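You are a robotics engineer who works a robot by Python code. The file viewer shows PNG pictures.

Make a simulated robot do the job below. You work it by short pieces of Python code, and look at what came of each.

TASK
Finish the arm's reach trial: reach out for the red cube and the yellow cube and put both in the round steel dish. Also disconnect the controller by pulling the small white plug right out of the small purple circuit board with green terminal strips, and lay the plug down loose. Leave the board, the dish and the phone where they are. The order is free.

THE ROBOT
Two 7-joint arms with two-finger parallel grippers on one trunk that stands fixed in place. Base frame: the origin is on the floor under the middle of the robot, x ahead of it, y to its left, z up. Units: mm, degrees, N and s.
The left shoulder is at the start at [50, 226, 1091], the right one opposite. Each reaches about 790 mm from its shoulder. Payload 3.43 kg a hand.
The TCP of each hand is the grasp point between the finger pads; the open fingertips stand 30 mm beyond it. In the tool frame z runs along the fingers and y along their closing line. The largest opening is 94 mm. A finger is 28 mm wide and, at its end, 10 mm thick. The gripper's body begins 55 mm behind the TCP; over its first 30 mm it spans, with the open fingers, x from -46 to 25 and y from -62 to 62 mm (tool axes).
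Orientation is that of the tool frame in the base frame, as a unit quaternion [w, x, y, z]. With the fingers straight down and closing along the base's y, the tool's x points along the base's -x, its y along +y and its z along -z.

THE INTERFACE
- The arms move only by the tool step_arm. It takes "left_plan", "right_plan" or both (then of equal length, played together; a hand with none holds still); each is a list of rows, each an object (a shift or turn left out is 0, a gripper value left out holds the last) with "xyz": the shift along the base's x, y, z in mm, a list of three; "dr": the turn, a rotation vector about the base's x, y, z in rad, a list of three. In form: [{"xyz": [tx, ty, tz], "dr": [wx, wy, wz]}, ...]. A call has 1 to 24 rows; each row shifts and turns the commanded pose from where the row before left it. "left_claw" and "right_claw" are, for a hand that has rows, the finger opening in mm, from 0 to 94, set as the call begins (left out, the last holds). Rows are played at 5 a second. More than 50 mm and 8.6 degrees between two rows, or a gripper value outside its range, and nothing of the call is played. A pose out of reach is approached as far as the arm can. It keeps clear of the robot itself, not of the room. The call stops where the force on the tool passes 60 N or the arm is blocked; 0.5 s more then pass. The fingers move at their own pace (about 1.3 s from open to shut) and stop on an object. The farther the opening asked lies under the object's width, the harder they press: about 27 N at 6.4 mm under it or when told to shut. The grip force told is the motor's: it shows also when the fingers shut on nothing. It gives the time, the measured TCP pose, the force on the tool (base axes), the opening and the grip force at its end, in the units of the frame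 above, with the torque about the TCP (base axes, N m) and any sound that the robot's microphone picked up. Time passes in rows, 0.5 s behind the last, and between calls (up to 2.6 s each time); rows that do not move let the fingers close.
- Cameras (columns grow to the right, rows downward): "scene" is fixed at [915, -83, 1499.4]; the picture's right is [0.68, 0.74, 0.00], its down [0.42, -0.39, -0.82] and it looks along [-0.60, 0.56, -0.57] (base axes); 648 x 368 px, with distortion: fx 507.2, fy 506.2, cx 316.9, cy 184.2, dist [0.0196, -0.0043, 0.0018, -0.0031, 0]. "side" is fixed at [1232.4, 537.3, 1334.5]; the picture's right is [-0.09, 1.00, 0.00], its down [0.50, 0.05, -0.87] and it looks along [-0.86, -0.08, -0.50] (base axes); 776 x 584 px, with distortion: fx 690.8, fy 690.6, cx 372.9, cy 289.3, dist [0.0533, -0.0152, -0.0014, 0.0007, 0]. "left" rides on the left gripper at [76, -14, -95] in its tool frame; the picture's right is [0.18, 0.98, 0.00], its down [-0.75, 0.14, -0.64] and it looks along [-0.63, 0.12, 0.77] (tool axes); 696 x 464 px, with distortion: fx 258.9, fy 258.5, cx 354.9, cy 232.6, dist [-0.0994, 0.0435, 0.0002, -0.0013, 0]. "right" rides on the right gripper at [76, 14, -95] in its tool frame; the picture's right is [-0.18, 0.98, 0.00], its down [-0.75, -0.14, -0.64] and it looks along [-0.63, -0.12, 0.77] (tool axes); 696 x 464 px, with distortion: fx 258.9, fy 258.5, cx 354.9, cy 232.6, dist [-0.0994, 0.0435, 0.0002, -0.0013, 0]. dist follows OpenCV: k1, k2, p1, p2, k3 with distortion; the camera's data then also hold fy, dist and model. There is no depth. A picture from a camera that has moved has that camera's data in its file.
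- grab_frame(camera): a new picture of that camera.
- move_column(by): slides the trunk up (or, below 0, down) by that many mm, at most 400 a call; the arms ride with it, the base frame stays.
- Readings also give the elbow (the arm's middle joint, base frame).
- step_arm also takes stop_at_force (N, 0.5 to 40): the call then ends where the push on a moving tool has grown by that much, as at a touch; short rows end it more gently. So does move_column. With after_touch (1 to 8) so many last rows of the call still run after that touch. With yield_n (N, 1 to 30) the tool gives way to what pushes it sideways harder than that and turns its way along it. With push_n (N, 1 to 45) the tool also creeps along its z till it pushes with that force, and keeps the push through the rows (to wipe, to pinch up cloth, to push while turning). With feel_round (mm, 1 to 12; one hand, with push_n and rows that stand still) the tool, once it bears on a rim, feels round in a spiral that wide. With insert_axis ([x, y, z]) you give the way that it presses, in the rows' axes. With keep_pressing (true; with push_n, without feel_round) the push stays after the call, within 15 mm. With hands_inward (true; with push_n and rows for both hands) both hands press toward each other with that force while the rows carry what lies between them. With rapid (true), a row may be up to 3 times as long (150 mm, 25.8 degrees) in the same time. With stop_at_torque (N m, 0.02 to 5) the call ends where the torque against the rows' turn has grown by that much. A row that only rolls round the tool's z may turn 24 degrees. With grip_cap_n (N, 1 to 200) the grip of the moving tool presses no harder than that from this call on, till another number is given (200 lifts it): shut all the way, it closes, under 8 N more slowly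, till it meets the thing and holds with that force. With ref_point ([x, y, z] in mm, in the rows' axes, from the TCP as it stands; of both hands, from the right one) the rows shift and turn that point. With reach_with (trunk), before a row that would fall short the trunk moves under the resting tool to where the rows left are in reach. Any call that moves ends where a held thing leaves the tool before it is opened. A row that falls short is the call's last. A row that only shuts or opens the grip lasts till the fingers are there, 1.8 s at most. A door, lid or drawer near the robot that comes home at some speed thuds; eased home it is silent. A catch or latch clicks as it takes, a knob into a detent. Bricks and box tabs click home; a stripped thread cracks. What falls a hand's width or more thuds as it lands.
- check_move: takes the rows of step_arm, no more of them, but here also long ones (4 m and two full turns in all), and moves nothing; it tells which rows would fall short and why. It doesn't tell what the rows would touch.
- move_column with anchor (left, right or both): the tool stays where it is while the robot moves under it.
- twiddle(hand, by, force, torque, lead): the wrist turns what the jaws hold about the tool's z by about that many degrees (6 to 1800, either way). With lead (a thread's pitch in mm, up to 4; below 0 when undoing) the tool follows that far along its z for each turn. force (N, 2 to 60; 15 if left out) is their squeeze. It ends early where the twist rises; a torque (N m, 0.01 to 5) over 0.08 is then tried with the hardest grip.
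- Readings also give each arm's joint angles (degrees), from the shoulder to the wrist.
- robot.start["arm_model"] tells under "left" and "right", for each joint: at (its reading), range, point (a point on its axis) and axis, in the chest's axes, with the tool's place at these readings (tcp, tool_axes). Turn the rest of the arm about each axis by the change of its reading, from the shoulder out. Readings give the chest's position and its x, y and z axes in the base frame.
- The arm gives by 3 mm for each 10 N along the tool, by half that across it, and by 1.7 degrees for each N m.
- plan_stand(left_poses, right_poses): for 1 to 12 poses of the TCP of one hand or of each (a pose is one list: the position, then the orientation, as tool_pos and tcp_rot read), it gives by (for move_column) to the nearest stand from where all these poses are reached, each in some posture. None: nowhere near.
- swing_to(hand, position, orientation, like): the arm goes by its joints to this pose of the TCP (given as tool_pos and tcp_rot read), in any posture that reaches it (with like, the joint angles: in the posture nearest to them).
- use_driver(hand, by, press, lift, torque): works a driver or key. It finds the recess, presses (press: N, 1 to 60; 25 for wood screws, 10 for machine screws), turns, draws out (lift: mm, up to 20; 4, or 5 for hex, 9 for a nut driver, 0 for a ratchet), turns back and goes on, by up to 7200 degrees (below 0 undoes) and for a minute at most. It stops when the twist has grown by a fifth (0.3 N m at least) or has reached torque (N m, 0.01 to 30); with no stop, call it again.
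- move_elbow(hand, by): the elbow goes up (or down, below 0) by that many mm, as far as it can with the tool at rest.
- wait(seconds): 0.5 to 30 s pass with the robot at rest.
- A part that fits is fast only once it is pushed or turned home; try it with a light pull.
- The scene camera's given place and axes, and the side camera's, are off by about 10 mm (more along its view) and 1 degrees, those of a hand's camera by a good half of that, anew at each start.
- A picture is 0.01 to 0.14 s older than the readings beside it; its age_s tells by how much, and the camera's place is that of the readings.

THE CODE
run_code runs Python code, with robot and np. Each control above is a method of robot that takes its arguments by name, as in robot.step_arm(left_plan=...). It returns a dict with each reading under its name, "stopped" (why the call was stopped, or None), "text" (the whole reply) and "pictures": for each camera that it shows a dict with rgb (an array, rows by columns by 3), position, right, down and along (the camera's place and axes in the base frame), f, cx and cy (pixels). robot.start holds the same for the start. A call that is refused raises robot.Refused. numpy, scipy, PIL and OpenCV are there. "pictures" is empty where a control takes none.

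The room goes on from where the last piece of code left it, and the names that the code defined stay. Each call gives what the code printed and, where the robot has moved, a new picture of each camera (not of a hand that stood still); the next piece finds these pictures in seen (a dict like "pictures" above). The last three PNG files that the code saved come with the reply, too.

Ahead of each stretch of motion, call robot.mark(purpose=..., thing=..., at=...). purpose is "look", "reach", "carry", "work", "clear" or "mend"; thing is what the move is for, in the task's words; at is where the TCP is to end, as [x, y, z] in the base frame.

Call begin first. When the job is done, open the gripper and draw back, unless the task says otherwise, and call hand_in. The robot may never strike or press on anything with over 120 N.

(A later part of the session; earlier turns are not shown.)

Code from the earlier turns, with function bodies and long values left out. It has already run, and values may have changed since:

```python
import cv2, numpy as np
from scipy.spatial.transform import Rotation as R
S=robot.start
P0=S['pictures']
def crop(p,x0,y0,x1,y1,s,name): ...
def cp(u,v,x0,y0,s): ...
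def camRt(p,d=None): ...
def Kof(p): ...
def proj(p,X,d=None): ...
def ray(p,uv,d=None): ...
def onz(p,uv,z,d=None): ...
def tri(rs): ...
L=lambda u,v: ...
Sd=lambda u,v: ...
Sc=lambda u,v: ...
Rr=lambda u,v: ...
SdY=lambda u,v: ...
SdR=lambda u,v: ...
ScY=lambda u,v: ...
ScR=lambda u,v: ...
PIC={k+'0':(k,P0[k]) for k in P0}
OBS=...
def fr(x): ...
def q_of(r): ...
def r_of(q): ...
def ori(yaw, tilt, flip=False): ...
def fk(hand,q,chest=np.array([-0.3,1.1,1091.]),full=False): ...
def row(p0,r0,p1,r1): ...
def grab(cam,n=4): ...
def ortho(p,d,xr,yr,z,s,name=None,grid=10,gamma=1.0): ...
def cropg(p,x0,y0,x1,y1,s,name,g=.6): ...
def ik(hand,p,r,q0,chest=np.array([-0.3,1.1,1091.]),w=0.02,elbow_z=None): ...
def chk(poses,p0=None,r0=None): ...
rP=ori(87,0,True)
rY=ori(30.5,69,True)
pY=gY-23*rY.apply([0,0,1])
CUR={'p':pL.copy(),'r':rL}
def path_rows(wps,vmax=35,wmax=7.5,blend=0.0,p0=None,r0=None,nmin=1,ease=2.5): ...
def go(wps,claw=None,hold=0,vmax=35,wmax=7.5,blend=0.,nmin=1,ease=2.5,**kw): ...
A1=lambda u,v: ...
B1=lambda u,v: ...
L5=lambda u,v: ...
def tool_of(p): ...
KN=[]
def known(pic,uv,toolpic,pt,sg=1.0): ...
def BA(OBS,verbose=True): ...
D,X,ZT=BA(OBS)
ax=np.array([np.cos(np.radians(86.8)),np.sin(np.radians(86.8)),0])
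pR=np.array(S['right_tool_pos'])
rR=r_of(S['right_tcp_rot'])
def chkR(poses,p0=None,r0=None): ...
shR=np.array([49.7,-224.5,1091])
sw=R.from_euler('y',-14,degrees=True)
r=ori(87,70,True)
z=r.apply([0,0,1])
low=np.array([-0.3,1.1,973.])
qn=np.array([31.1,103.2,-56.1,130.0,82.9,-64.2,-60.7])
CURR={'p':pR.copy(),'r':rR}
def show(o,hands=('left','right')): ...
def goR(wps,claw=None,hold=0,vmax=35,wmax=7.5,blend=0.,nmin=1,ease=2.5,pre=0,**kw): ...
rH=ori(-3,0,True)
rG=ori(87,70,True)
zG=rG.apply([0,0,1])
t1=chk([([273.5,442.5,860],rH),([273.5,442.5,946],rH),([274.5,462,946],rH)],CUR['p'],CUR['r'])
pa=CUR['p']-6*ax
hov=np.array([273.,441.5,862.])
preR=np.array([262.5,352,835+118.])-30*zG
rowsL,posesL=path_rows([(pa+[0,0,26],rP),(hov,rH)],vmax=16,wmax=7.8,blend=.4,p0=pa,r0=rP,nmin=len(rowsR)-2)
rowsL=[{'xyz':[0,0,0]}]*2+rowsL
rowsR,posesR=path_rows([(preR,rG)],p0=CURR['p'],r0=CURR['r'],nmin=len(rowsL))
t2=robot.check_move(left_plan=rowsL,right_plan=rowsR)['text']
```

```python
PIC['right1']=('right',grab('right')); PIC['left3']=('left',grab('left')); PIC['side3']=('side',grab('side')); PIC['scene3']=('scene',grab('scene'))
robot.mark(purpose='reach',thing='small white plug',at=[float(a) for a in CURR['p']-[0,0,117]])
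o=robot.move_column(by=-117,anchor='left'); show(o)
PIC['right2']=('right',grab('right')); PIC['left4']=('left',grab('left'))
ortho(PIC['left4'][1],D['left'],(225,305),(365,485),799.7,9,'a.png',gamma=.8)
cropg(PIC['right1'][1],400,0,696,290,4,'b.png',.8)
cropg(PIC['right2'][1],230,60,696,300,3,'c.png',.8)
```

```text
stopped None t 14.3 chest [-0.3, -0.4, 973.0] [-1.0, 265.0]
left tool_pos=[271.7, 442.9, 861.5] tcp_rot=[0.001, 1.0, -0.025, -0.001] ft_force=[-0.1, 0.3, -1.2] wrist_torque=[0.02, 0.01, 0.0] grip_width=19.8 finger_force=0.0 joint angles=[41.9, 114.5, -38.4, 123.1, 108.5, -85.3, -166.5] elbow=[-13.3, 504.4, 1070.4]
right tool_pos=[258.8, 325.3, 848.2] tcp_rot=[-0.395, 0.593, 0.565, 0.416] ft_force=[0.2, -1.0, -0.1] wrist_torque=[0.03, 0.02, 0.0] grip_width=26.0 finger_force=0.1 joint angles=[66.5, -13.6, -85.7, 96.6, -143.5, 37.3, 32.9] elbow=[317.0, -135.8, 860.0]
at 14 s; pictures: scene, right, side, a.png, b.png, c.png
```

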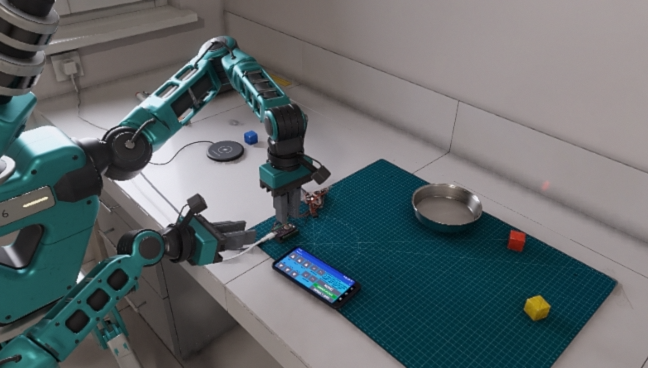

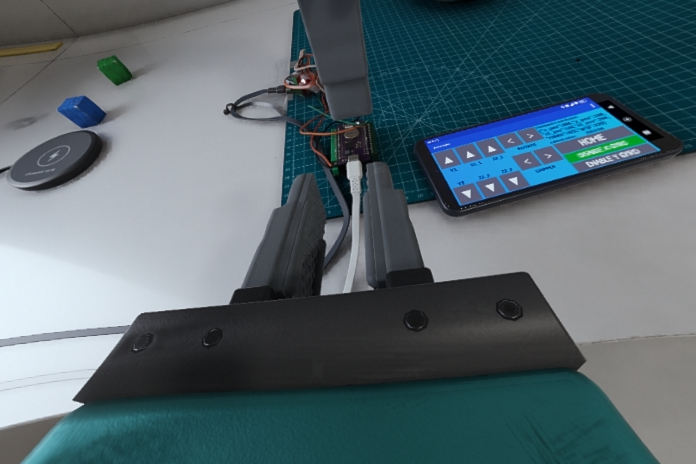

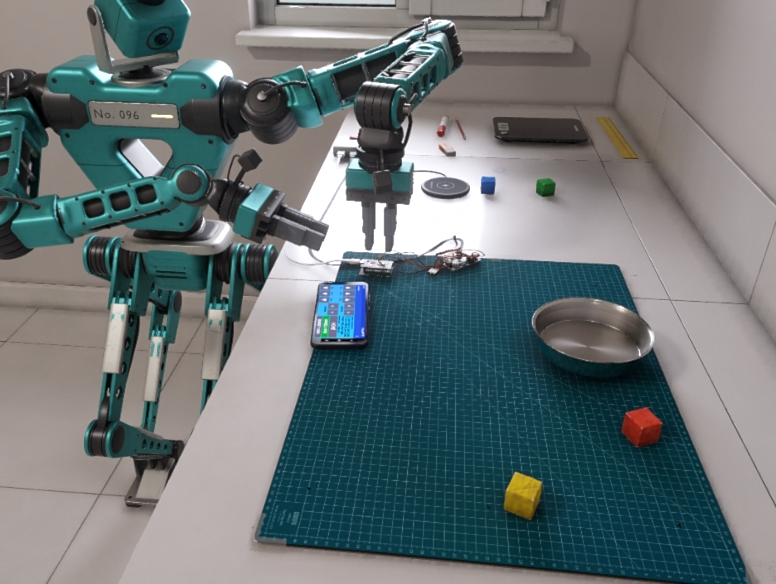

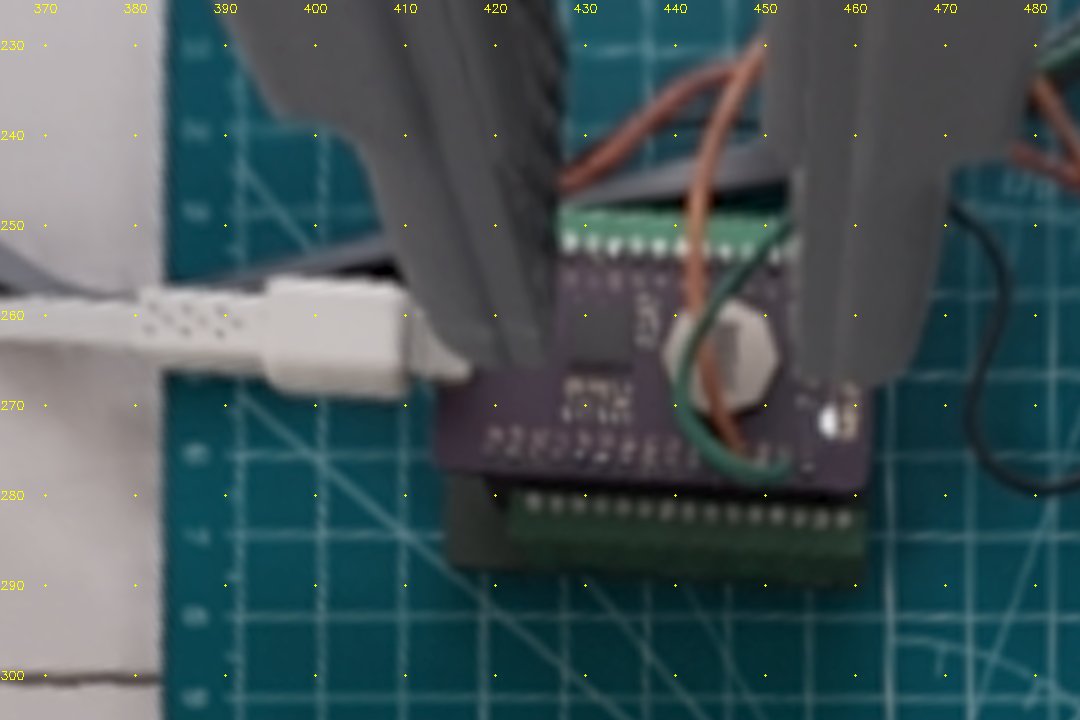

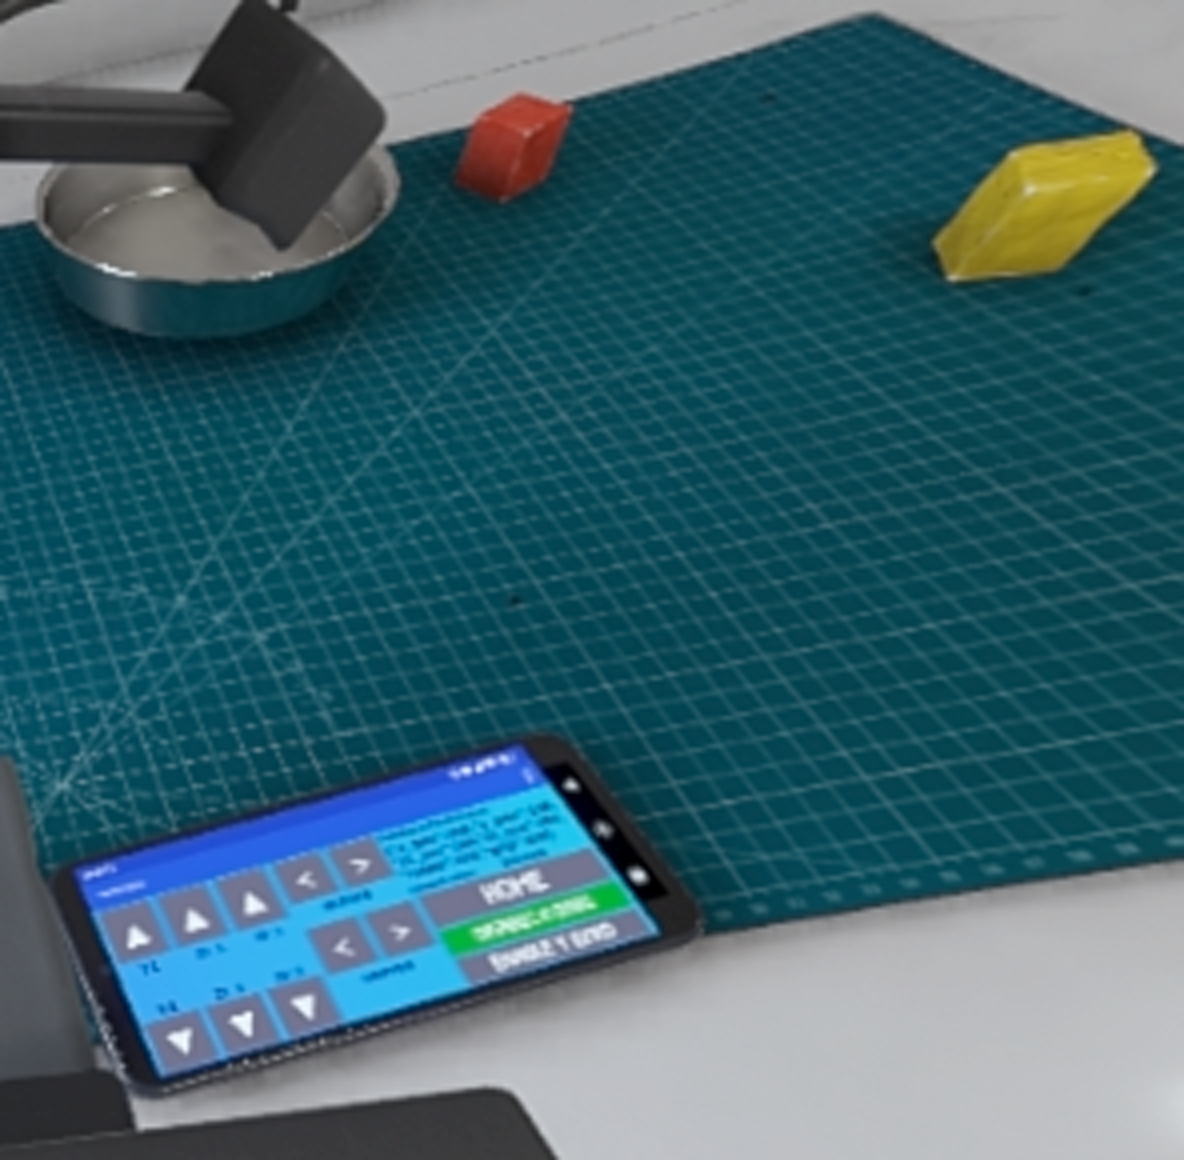

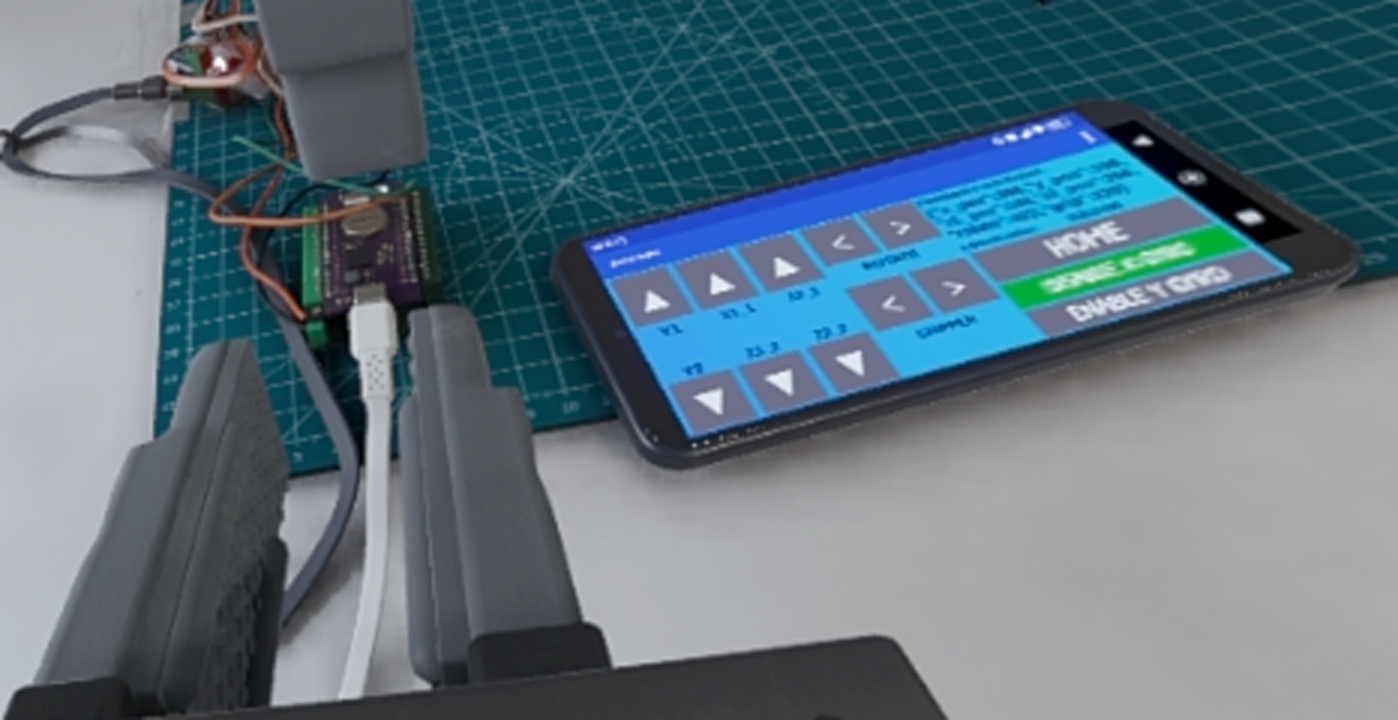

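```python
R1=lambda u,v:('right1',cp(u,v,400,0,4)); R2=lambda u,v:('right2',cp(u,v,230,60,3))
for n,uv in {'p1':(181,1041),'p2':(244,1022),'p3':(307,1004),'p4':(139,938),'p5':(197,921),'p6':(255,904),'mrad':(61,788),'ms2':(517,600),'ms3':(769,97),'r1':(524,130),'r1b':(502,200),'r4':(572,112),'y1':(1027,189),'y1b':(948,281),'y4':(1158,168),'y2':(1011,150)}.items(): OBS[n].append(R1(*uv))
for n,uv in {'p1':(710,399),'p2':(781,380),'p3':(851,361),'p4':(655,301),'p5':(719,284),'p6':(784,268),'mrad':(566,181)}.items(): OBS[n].append(R2(*uv))
def blob(p,uv,rad=9):
    g=p['rgb'].min(2).astype(float); u,v=np.round(uv).astype(int)
    w=g[v-rad:v+rad+1,u-rad:u+rad+1]; m=np.clip(w-(np.median(w)+w.max())/2,0,20)
    vv,uu=np.mgrid[v-rad:v+rad+1,u-rad:u+rad+1]; return np.array([(uu*m).sum(),(vv*m).sum()])/m.sum()
for pc in ['left3','left4']:
    for n in ['p1','p2','p4','p5']: OBS[n].append((pc,blob(PIC[pc][1],proj(PIC[pc][1],X[n],D['left'])[0],13)))
for n in ['p1','p2','p3','p4','p5','p6']: OBS[n].append(('left2',blob(PIC['left2'][1],proj(PIC['left2'][1],X[n],D['left'])[0],8)))
OBS['mrad']+= [('left3',np.array([323.,66.])),('left2',np.array([492.,121.]))]
A2=lambda u,v:('left2',cp(u,v,280,40,5))
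OBS['led'].append(A2(551,229)); OBS['xtal'].append(A2(443,242)); OBS['shell'].append(A2(375,697))
o4=lambda u,v:('left4',proj(PIC['left4'][1],[225+v/9,365+u/9,799.7],D['left'])[0])
OBS['led2']=[o4(828,422),R2(383,188)]
OBS['plug2']=[o4(336,328),R2(373,324)]
OBS['relief2']=[o4(194,320),R2(376,374)]
OFFR=np.array([77.3,14.3,-94.8]); Rc_tR=camRt(P0['right'])[0].T@rR.as_matrix()
def toolR_of(p):
    Rm,t=camRt(p); Rt=Rm@Rc_tR; return t-Rt@OFFR,Rt
def knownR(pic,uv,toolpic,pt,sg=1.0):
    t,Rt=toolR_of(PIC[toolpic][1]); KN.append((pic,np.array(uv,float),t+Rt@np.array(pt,float),sg))
knownR('right2',R2(246,338)[1],'right2',(14,-13,30)); knownR('right2',R2(409,309)[1],'right2',(14,13,30))
knownR('right0',(252,184),'right0',(14,-47,30)); knownR('right0',(435,153),'right0',(14,47,30))
D,X,ZT=BA(OBS)
print(toolR_of(PIC['right2'][1])[0],CURR['p'],tool_of(PIC['left4'][1])[0],CUR['p'])
for pc,uv in OBS['plug2']: print(pc,onz(PIC[pc][1],uv,801.3,D[PIC[pc][0]]))
```

```text
Traceback (most recent call last):
  File "code20", line 3, in <module>
    for n,uv in {'p1':(181,1041),'p2':(244,1022),'p3':(307,1004),'p4':(139,938),'p5':(197,921),'p6':(255,904),'mrad':(61,788),'ms2':(517,600),'ms3':(769,97),'r1':(524,130),'r1b':(502,200),'r4':(572,112),'y1':(1027,189),'y1b':(948,281),'y4':(1158,168),'y2':(1011,150)}.items(): OBS[n].append(R1(*uv))
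                                                                                                                                                                                                                                                                                     ~~~^^^
KeyError: 'y1b'
at 14 s; pictures: none, as the robot has not moved
```

```python
for n,uv in {'y4':(1158,168),'y2':(1011,150)}.items(): OBS[n].append(R1(*uv))
for n,uv in {'p1':(710,399),'p2':(781,380),'p3':(851,361),'p4':(655,301),'p5':(719,284),'p6':(784,268),'mrad':(566,181)}.items(): OBS[n].append(R2(*uv))
def blob(p,uv,rad=9):
    g=p['rgb'].min(2).astype(float); u,v=np.round(uv).astype(int)
    w=g[v-rad:v+rad+1,u-rad:u+rad+1]; m=np.clip(w-(np.median(w)+w.max())/2,0,20)
    vv,uu=np.mgrid[v-rad:v+rad+1,u-rad:u+rad+1]; return np.array([(uu*m).sum(),(vv*m).sum()])/m.sum()
for pc in ['left3','left4']:
    for n in ['p1','p2','p4','p5']: OBS[n].append((pc,blob(PIC[pc][1],proj(PIC[pc][1],X[n],D['left'])[0],13)))
for n in ['p1','p2','p3','p4','p5','p6']: OBS[n].append(('left2',blob(PIC['left2'][1],proj(PIC['left2'][1],X[n],D['left'])[0],8)))
OBS['mrad']+= [('left3',np.array([323.,66.])),('left2',np.array([492.,121.]))]
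A2=lambda u,v:('left2',cp(u,v,280,40,5))
OBS['led'].append(A2(551,229)); OBS['xtal'].append(A2(443,242)); OBS['shell'].append(A2(375,697))
o4=lambda u,v:('left4',proj(PIC['left4'][1],[225+v/9,365+u/9,799.7],D['left'])[0])
OBS['led2']=[o4(828,422),R2(383,188)]
OBS['plug2']=[o4(336,328),R2(373,324)]
OBS['relief2']=[o4(194,320),R2(376,374)]
OFFR=np.array([77.3,14.3,-94.8]); Rc_tR=camRt(P0['right'])[0].T@rR.as_matrix()
def toolR_of(p):
    Rm,t=camRt(p); Rt=Rm@Rc_tR; return t-Rt@OFFR,Rt
def knownR(pic,uv,toolpic,pt,sg=1.0):
    t,Rt=toolR_of(PIC[toolpic][1]); KN.append((pic,np.array(uv,float),t+Rt@np.array(pt,float),sg))
knownR('right2',R2(246,338)[1],'right2',(14,-13,30)); knownR('right2',R2(409,309)[1],'right2',(14,13,30))
knownR('right0',(252,184),'right0',(14,-47,30)); knownR('right0',(435,153),'right0',(14,47,30))
D,X,ZT=BA(OBS)
print(toolR_of(PIC['right2'][1])[0],CURR['p'],tool_of(PIC['left4'][1])[0],CUR['p'])
for pc,uv in OBS['plug2']: print(pc,onz(PIC[pc][1],uv,801.3,D[PIC[pc][0]]))
```

```text
{'scene': array([ 1.89,  7.97, 18.14, -0.01,  0.52, -0.4 ]), 'side': array([-4.25,  7.5 ,  8.65, -0.58, -0.46, -0.49]), 'left': array([ 1.84, -4.44,  3.93, -0.34,  0.22,  0.08]), 'right': array([ 4.8 ,  3.13,  6.87,  0.32,  0.24, -0.18])} 784.9911063130552
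mA [201.05 376.29 784.82] [0.1, 0.1, 0.3, 0.2]
mB [199.36 824.32 784.83] [0.4, 0.4, 0.1]
mC [800.29 376.01 784.53] [0.8, 0.1]
seam0 [295.48 266.58 778.51] [0.3, 1.1, 0.8, 0.5]
seam1 [295.19 374.4  779.32] [0.2, 0.2, 0.3]
seam2 [295.23 832.65 779.83] [0.6, 2.0, 0.7]
ms1 [274.78 777.32 785.04] [0.0, 0.1]
ms2 [499.52 507.64 785.13] [0.2, 0.4, 0.3, 0.3, 0.2]
ms3 [734.57 777.86 785.91] [0.1, 0.2, 0.2]
mrad [330.04 465.06 784.96] [0.2, 0.2, 0.1, 0.7, 0.8, 0.8, 0.4, 1.9]
p1 [339.78 368.17 793.81] [0.9, 0.4, 0.3, 0.1, 1.2, 0.5, 0.9, 1.2, 2.3, 0.4]
p2 [356.92 369.82 794.03] [0.8, 0.4, 0.4, 0.3, 1.5, 0.1, 0.5, 1.7, 2.6, 0.3]
p3 [374.82 371.73 793.87] [0.9, 0.1, 0.3, 0.2, 1.3, 0.1, 0.9, 0.4]
p4 [336.29 401.24 794.08] [0.6, 0.4, 0.3, 0.1, 1.3, 0.6, 0.3, 0.9, 2.6, 0.6]
p5 [353.63 403.11 793.94] [0.4, 0.2, 0.0, 0.3, 1.4, 0.5, 0.3, 0.8, 3.2, 0.5]
p6 [371.29 404.9  793.88] [0.3, 0.2, 0.1, 0.3, 1.1, 0.2, 0.1, 0.4]
y1 [710.03 622.76 812.41] [0.2, 0.7, 0.2]
y2 [720.9  647.85 812.1 ] [0.1, 0.5, 0.1]
y3 [746.68 636.16 813.81] [0.1, 0.1]
y4 [735.32 612.47 812.62] [0.0, 0.1, 0.0]
y4b [735.58 611.78 785.57] [0.1, 0.3]
y3b [746.32 637.17 785.64] [0.1, 0.2]
r1 [605.58 750.74 812.11] [0.2, 0.7, 1.0]
r2 [593.29 775.51 812.04] [0.0, 0.0]
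r3 [618.98 785.91 813.03] [0.1, 0.2]
r4 [630.12 761.93 812.42] [0.5, 0.1, 1.1]
r4b [629.85 762.42 785.12] [0.2, 0.4]
r1b [606.67 750.47 785.53] [0.2, 0.9, 0.4]
charger [-106.16  541.97  787.26] [0.0, 0.0]
green [-103.31  740.82  793.26] [0.2, 0.2]
sock [266.67 429.26 802.08] [0.3, 0.2, 0.2]
led [275.09 475.73 800.47] [0.3, 1.7, 0.5, 0.6]
xtal [266.98 473.61 800.25] [0.1, 1.6, 0.3, 0.6]
shell [267.26 431.97 797.71] [0.4, 1.4, 0.5]
plugc [266.89 420.6  801.13] [0.6, 0.2]
led2 [273.74 457.08 802.52] [0.2, 0.2]
plug2 [264.42 403.42 803.52] [0.6, 0.9]
relief2 [263.24 387.64 802.83] [0.6, 1.0]
left1 [3.41 1.55]
left1 [-0.31 -0.29]
left0 [1.73 0.48]
left0 [-0.83  0.21]
side1 [-1.09  0.87]
side1 [0.   0.69]
side0 [-0.44 -0.55]
side0 [-1.51 -0.09]
right2 [ 3.03 -0.08]
right2 [-1.3   0.99]
right0 [ 1.5  -0.58]
right0 [-2.33 -0.28]
[258.83 325.97 846.61] [261.02 323.85 963.26] [270.04 442.58 862.11] [273.  441.5 862. ]
left4 [262.73 402.73 801.3 ]
right2 [264.93 405.31 801.3 ]
at 14 s; pictures: none, as the robot has not moved
```

```python
CURR['p']=np.array([258.8,325.6,847.4]); CUR['p']=np.array([271.2,442.8,861.7])
tipG=np.array([264.6,407.5,805.5]); pG=tipG-30*zG
rowsR,posesR=path_rows([(pG+[-.5,-9,12],rG),(pG,rG)],vmax=13,blend=.6,p0=CURR['p'],r0=CURR['r'])
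pH=np.array([272.5,443.0,835.])
rowsL,posesL=path_rows([(pH,rH)],nmin=len(rowsR))
t2=robot.check_move(left_plan=rowsL,right_plan=rowsR)['text']; print(len(rowsL),t2)
if t2=='every row is in reach':
    robot.mark(purpose='reach',thing='small white plug',at=[float(a) for a in pG])
    o=robot.step_arm(left_plan=rowsL,right_plan=rowsR); show(o)
    CUR['p'],CUR['r']=posesL[-1]; CURR['p'],CURR['r']=posesR[-1]
    pr=grab('right'); pl=grab('left'); psd=grab('side')
    cropg(pr,270,90,430,270,6,'a.png',.7); cropg(pl,290,120,490,280,5,'b.png',.7); cropg(psd,240,190,420,300,6,'c.png',.7)
```

```text
7 every row is in reach
stopped None t 16.1 chest [-0.3, -0.4, 973.0] [-1.0, 265.0]
left tool_pos=[275.0, 442.6, 835.7] tcp_rot=[0.001, 1.0, -0.025, -0.001] ft_force=[-0.1, -0.9, 0.7] wrist_torque=[-0.01, -0.01, -0.01] grip_width=19.8 finger_force=0.0 joint angles=[40.9, 113.6, -42.5, 124.0, 105.3, -80.9, -166.0] elbow=[-8.9, 508.8, 1064.5]
right tool_pos=[263.2, 378.4, 814.2] tcp_rot=[-0.395, 0.593, 0.566, 0.416] ft_force=[0.0, -0.3, -0.1] wrist_torque=[-0.02, 0.0, 0.0] grip_width=26.0 finger_force=0.1 joint angles=[63.7, -22.6, -88.9, 80.7, -143.2, 30.3, 28.9] elbow=[293.3, -92.9, 853.3]
left joints allow a turn about the tool's z of [0.0, -360.0]
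right joints allow a turn about the tool's z of [0.0, -230.0]
at 16 s; pictures: scene, right, left, side, a.png, b.png, c.png
```

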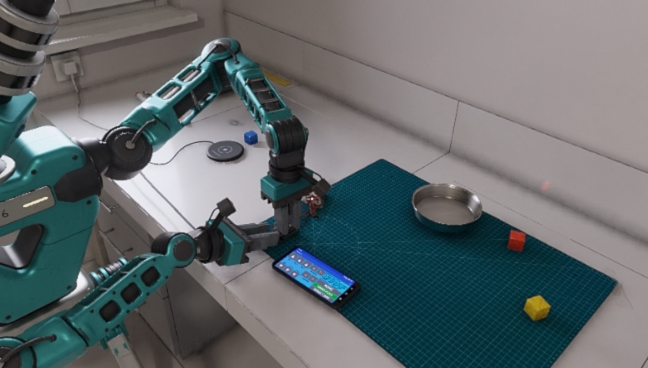

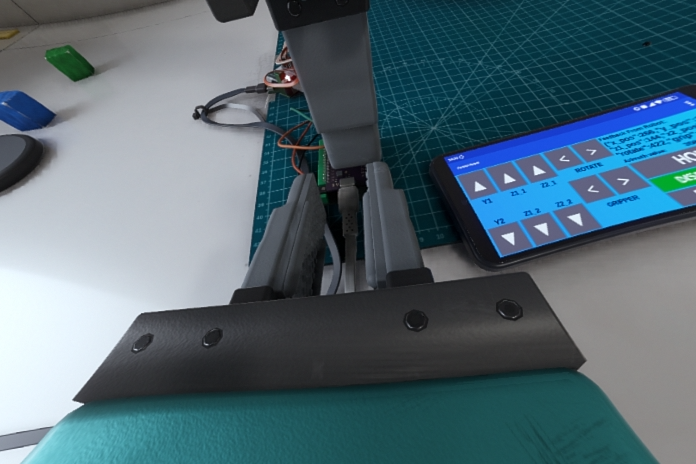

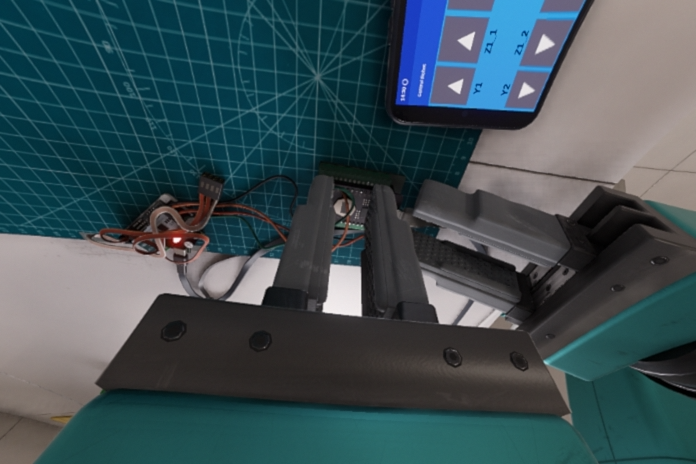

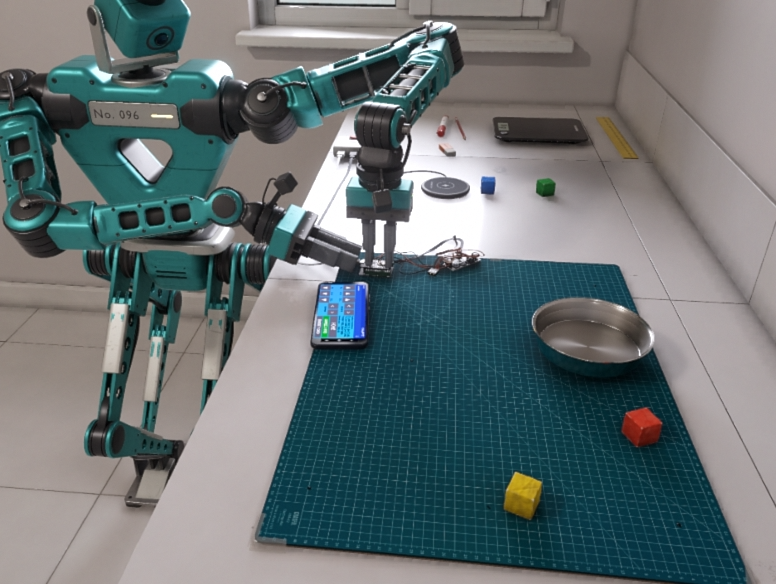

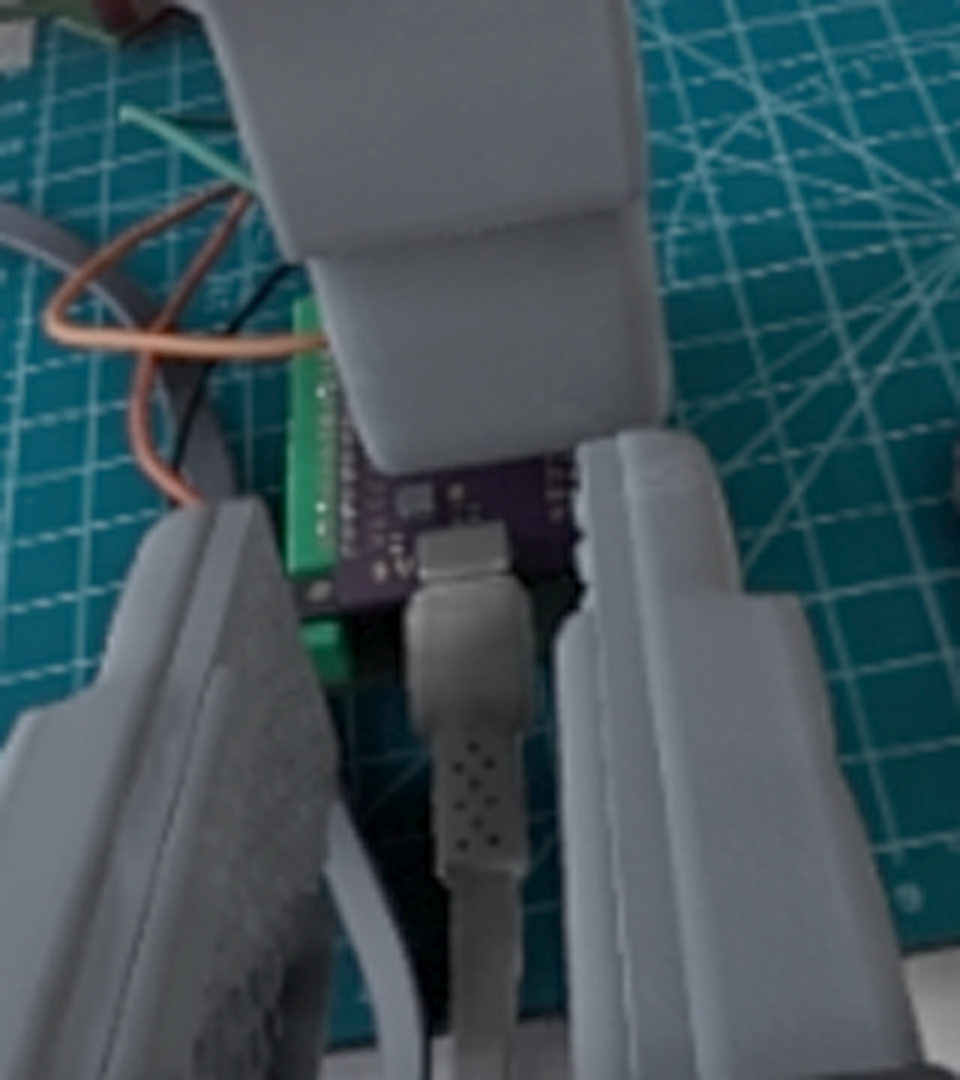

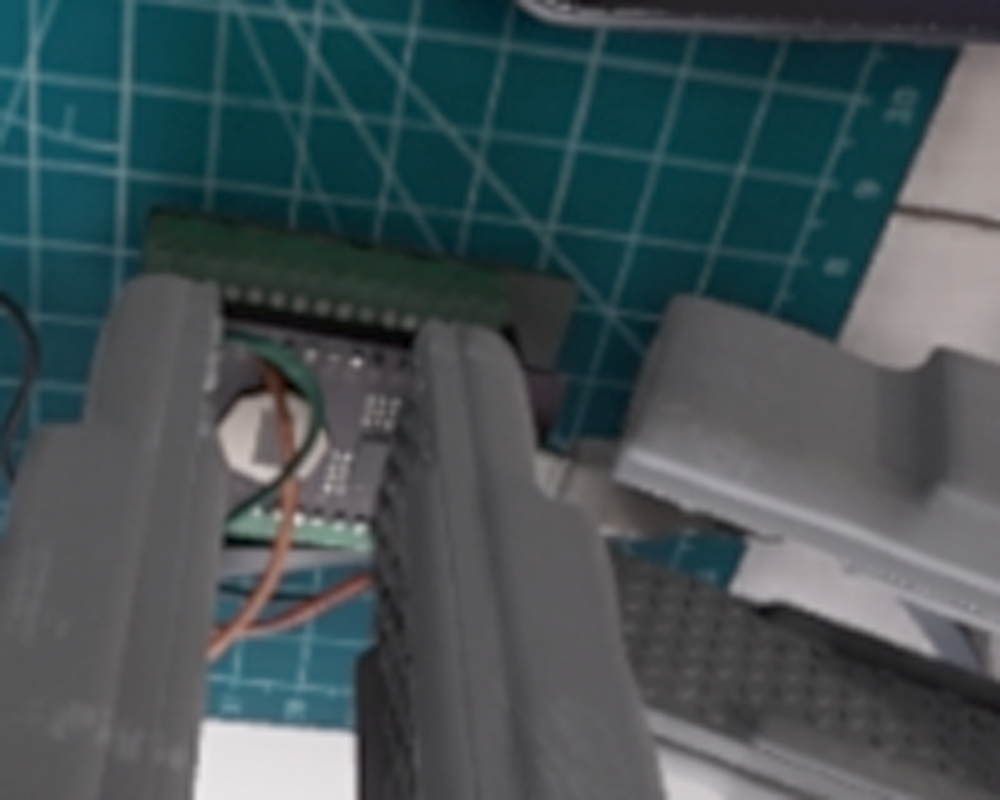

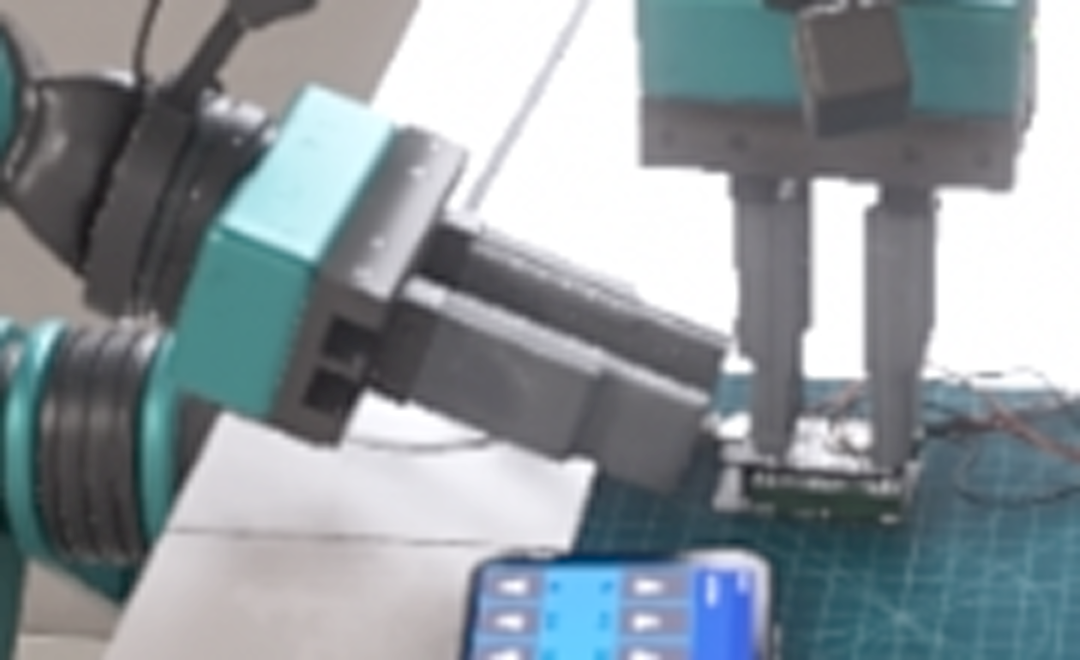

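```python
t,Rt=toolR_of(pr)
for uv in [(470,590),(473,722)]:
    q=onz(pr,cp(*uv,270,90,6),802.3,D['right']); print(q,Rt.T@(q-t))
robot.mark(purpose='work',thing='small purple circuit board',at=[273.,443.,828.])
o=robot.step_arm(right_plan=[{'xyz':[0,0,0]}]*4,right_claw=0,left_plan=[{'xyz':[-.5,0,-1]}]*4); show(o)
if 7<o['right_grip_width']<14:
    o=robot.step_arm(left_plan=[{'xyz':[0,0,0]}]*3,push_n=16,keep_pressing=True); show(o); print(o['text'][-300:])
pr=grab('right'); pl=grab('left'); psd=grab('side')
cropg(pr,270,90,430,270,6,'a.png',.7); cropg(pl,290,120,490,280,5,'b.png',.7); cropg(psd,240,190,500,300,4,'c.png',.7)
```

```text
[265.21 409.45 802.3 ] [ 0.55  1.68 32.27]
[264.02 394.79 802.3 ] [-4.47  1.19 18.46]
stopped None t 17.1 chest [-0.4, -0.5, 973.0] [-1.0, 265.0]
left tool_pos=[272.2, 441.2, 831.6] tcp_rot=[0.0, 1.0, -0.026, 0.001] ft_force=[1.2, 0.9, 3.0] wrist_torque=[0.06, -0.02, -0.01] grip_width=20.3 finger_force=0.4 joint angles=[41.0, 114.0, -43.4, 124.5, 105.0, -80.0, -166.0] elbow=[-10.3, 507.6, 1069.3]
right tool_pos=[262.6, 377.9, 815.1] tcp_rot=[-0.394, 0.593, 0.566, 0.415] ft_force=[-0.7, -0.2, -0.7] wrist_torque=[0.04, -0.01, -0.03] grip_width=10.1 finger_force=26.4 joint angles=[63.7, -22.5, -88.9, 80.9, -143.3, 30.3, 28.9] elbow=[293.6, -91.6, 851.5]
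left joints allow a turn about the tool's z of [0.0, -360.0]
right joints allow a turn about the tool's z of [0.0, -230.0]
stopped None t 17.8 chest [-1.0, -1.5, 974.8] [-1.0, 265.0]
left tool_pos=[272.1, 441.1, 831.3] tcp_rot=[-0.001, 1.0, -0.026, 0.001] ft_force=[-0.6, 1.4, 16.5] wrist_torque=[0.05, 0.07, 0.04] grip_width=20.3 finger_force=0.8 joint angles=[40.9, 114.0, -43.5, 124.6, 104.8, -79.8, -165.9] elbow=[-10.3, 507.6, 1069.3]
right tool_pos=[262.6, 377.8, 815.0] tcp_rot=[-0.394, 0.593, 0.566, 0.415] ft_force=[-0.2, 1.2, 0.7] wrist_torque=[0.01, -0.04, -0.01] grip_width=10.1 finger_force=27.3 joint angles=[63.7, -22.5, -88.9, 80.7, -143.2, 30.2, 28.9] elbow=[294.8, -89.2, 856.0]
left_mean force [0.08, 1.53, 11.92]
left_still pressing with 16
right_mean force [0.16, 0.82, 0.15]
left joints allow a turn about the tool's z of [0.0, -360.0]
 [63.7, -22.5, -88.9, 80.7, -143.2, 30.2, 28.9]
right_elbow: [294.8, -89.2, 856.0]
left joints allow a turn about the tool's z of: [0.0, -360.0]
trunk travel left (down, up): [-1.0, 265.0]
chest position: [-1.0, -1.5, 974.8]
chest axes: [[1.0, 0.0, 0.0007], [0.0, 1.0, 0.001], [-0.0007, -0.001, 1.0]]
at 18 s; pictures: scene, right, left, side, a.png, b.png, c.png
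```

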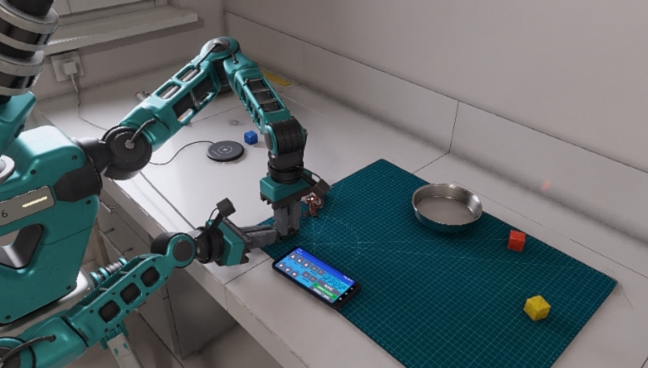

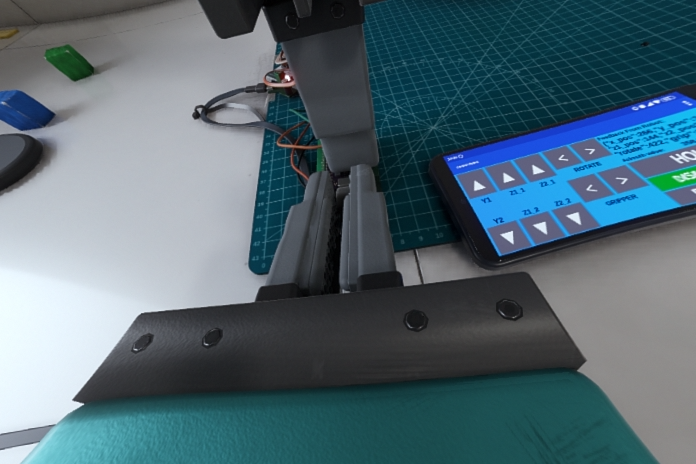

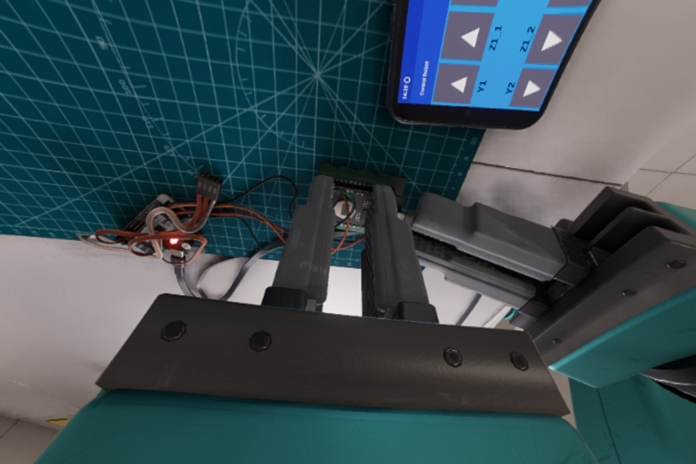

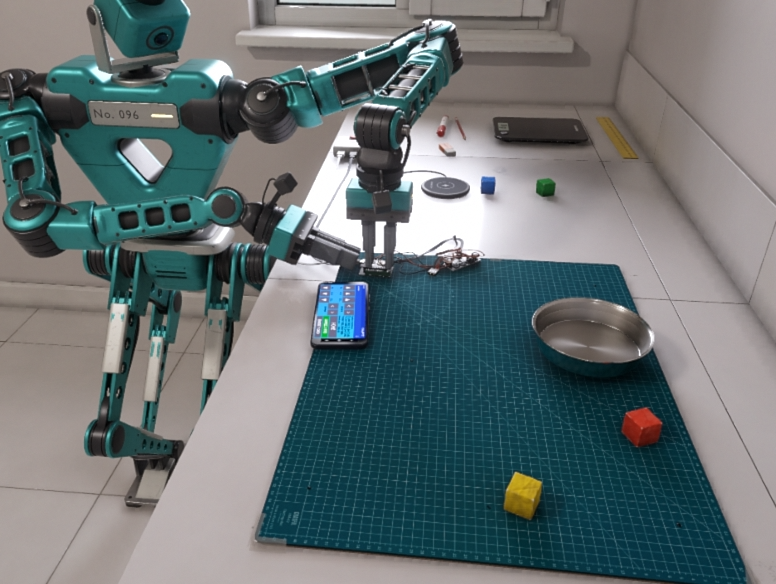

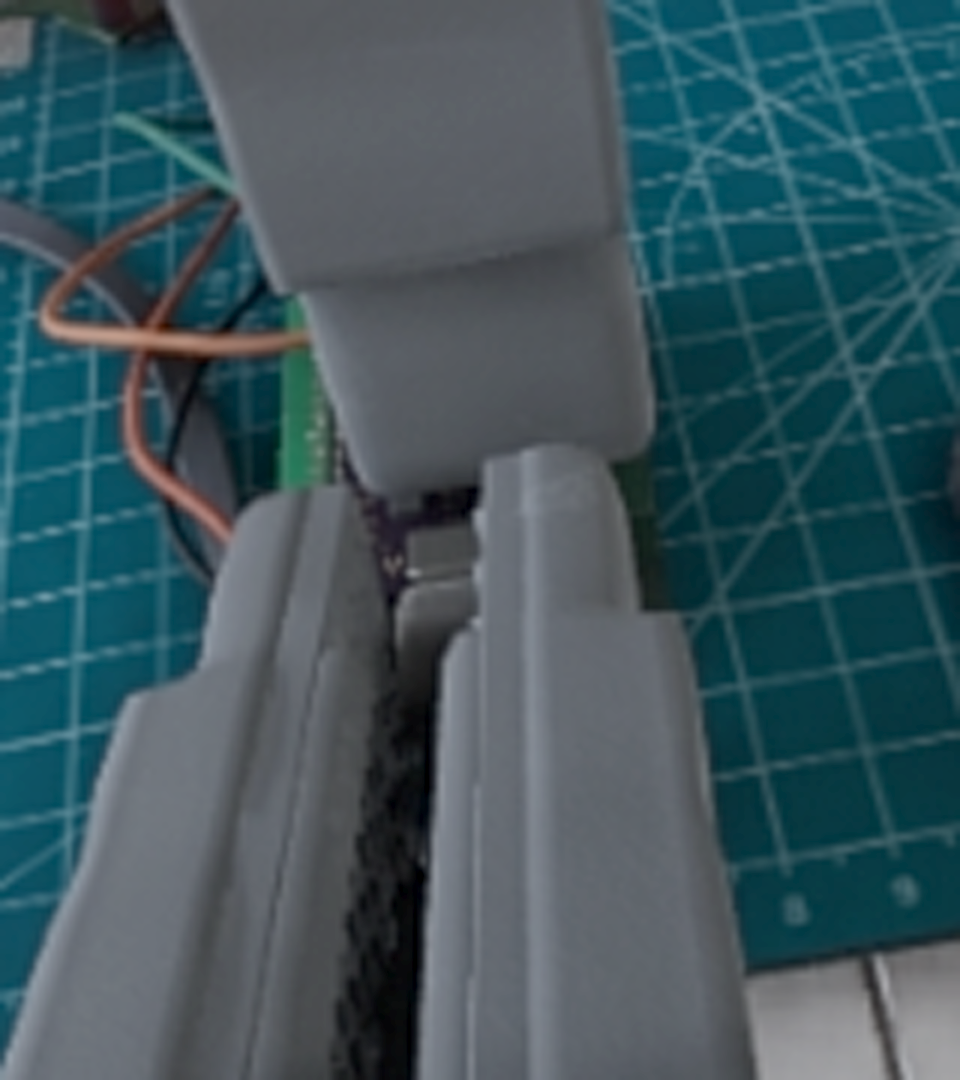

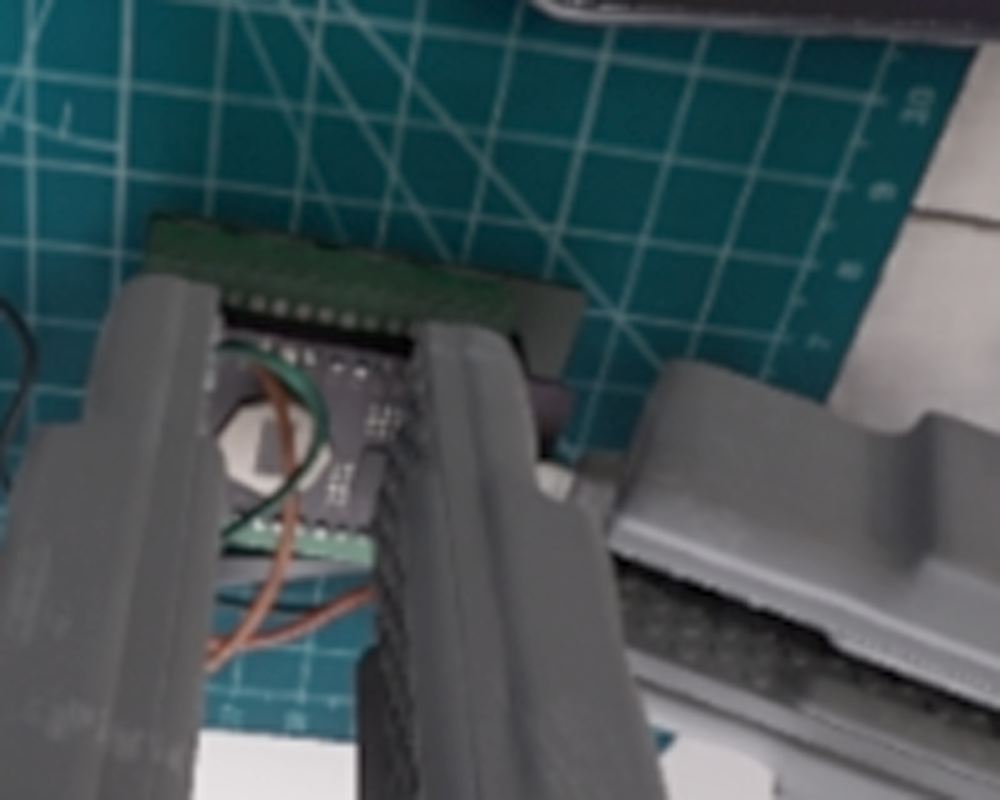

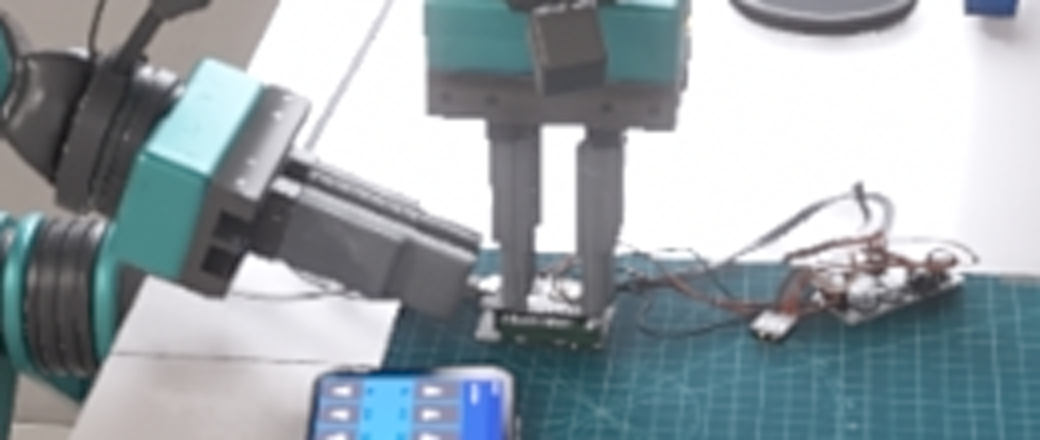

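```python
CURR['p']=np.array([262.8,378.0,815.0])
tgt=CURR['p']-16*ax
robot.mark(purpose='work',thing='small white plug',at=[float(a) for a in tgt])
o=goR([(tgt,rG)],vmax=3.5,ease=1.5,stop_at_force=24)
pr=grab('right'); pl=grab('left'); psd=grab('side')
cropg(pr,270,90,430,270,6,'a.png',.7); cropg(pl,290,120,490,280,5,'b.png',.7); cropg(psd,240,190,500,300,4,'c.png',.7)
```

```text
stopped None t 20.0 chest [-1.1, -1.6, 974.5] [-1.0, 265.0]
left tool_pos=[271.4, 441.8, 831.9] tcp_rot=[-0.001, 1.0, -0.026, 0.001] ft_force=[0.3, 0.7, 15.7] wrist_torque=[-0.03, 0.05, -0.01] grip_width=20.3 finger_force=0.8 joint angles=[40.9, 114.0, -43.5, 124.5, 104.9, -79.9, -165.9] elbow=[-10.1, 507.5, 1068.6]
right tool_pos=[263.3, 362.1, 814.6] tcp_rot=[-0.395, 0.592, 0.567, 0.415] ft_force=[-0.6, -0.1, 0.5] wrist_torque=[0.0, 0.0, -0.02] grip_width=10.1 finger_force=27.0 joint angles=[63.5, -19.7, -88.8, 84.9, -144.4, 31.4, 30.0] elbow=[298.9, -100.3, 850.2]
left_still pressing with 16
right joints allow a turn about the tool's z of [20.0, -250.0]
heard pop
at 20 s; pictures: scene, right, side, a.png, b.png, c.png
```

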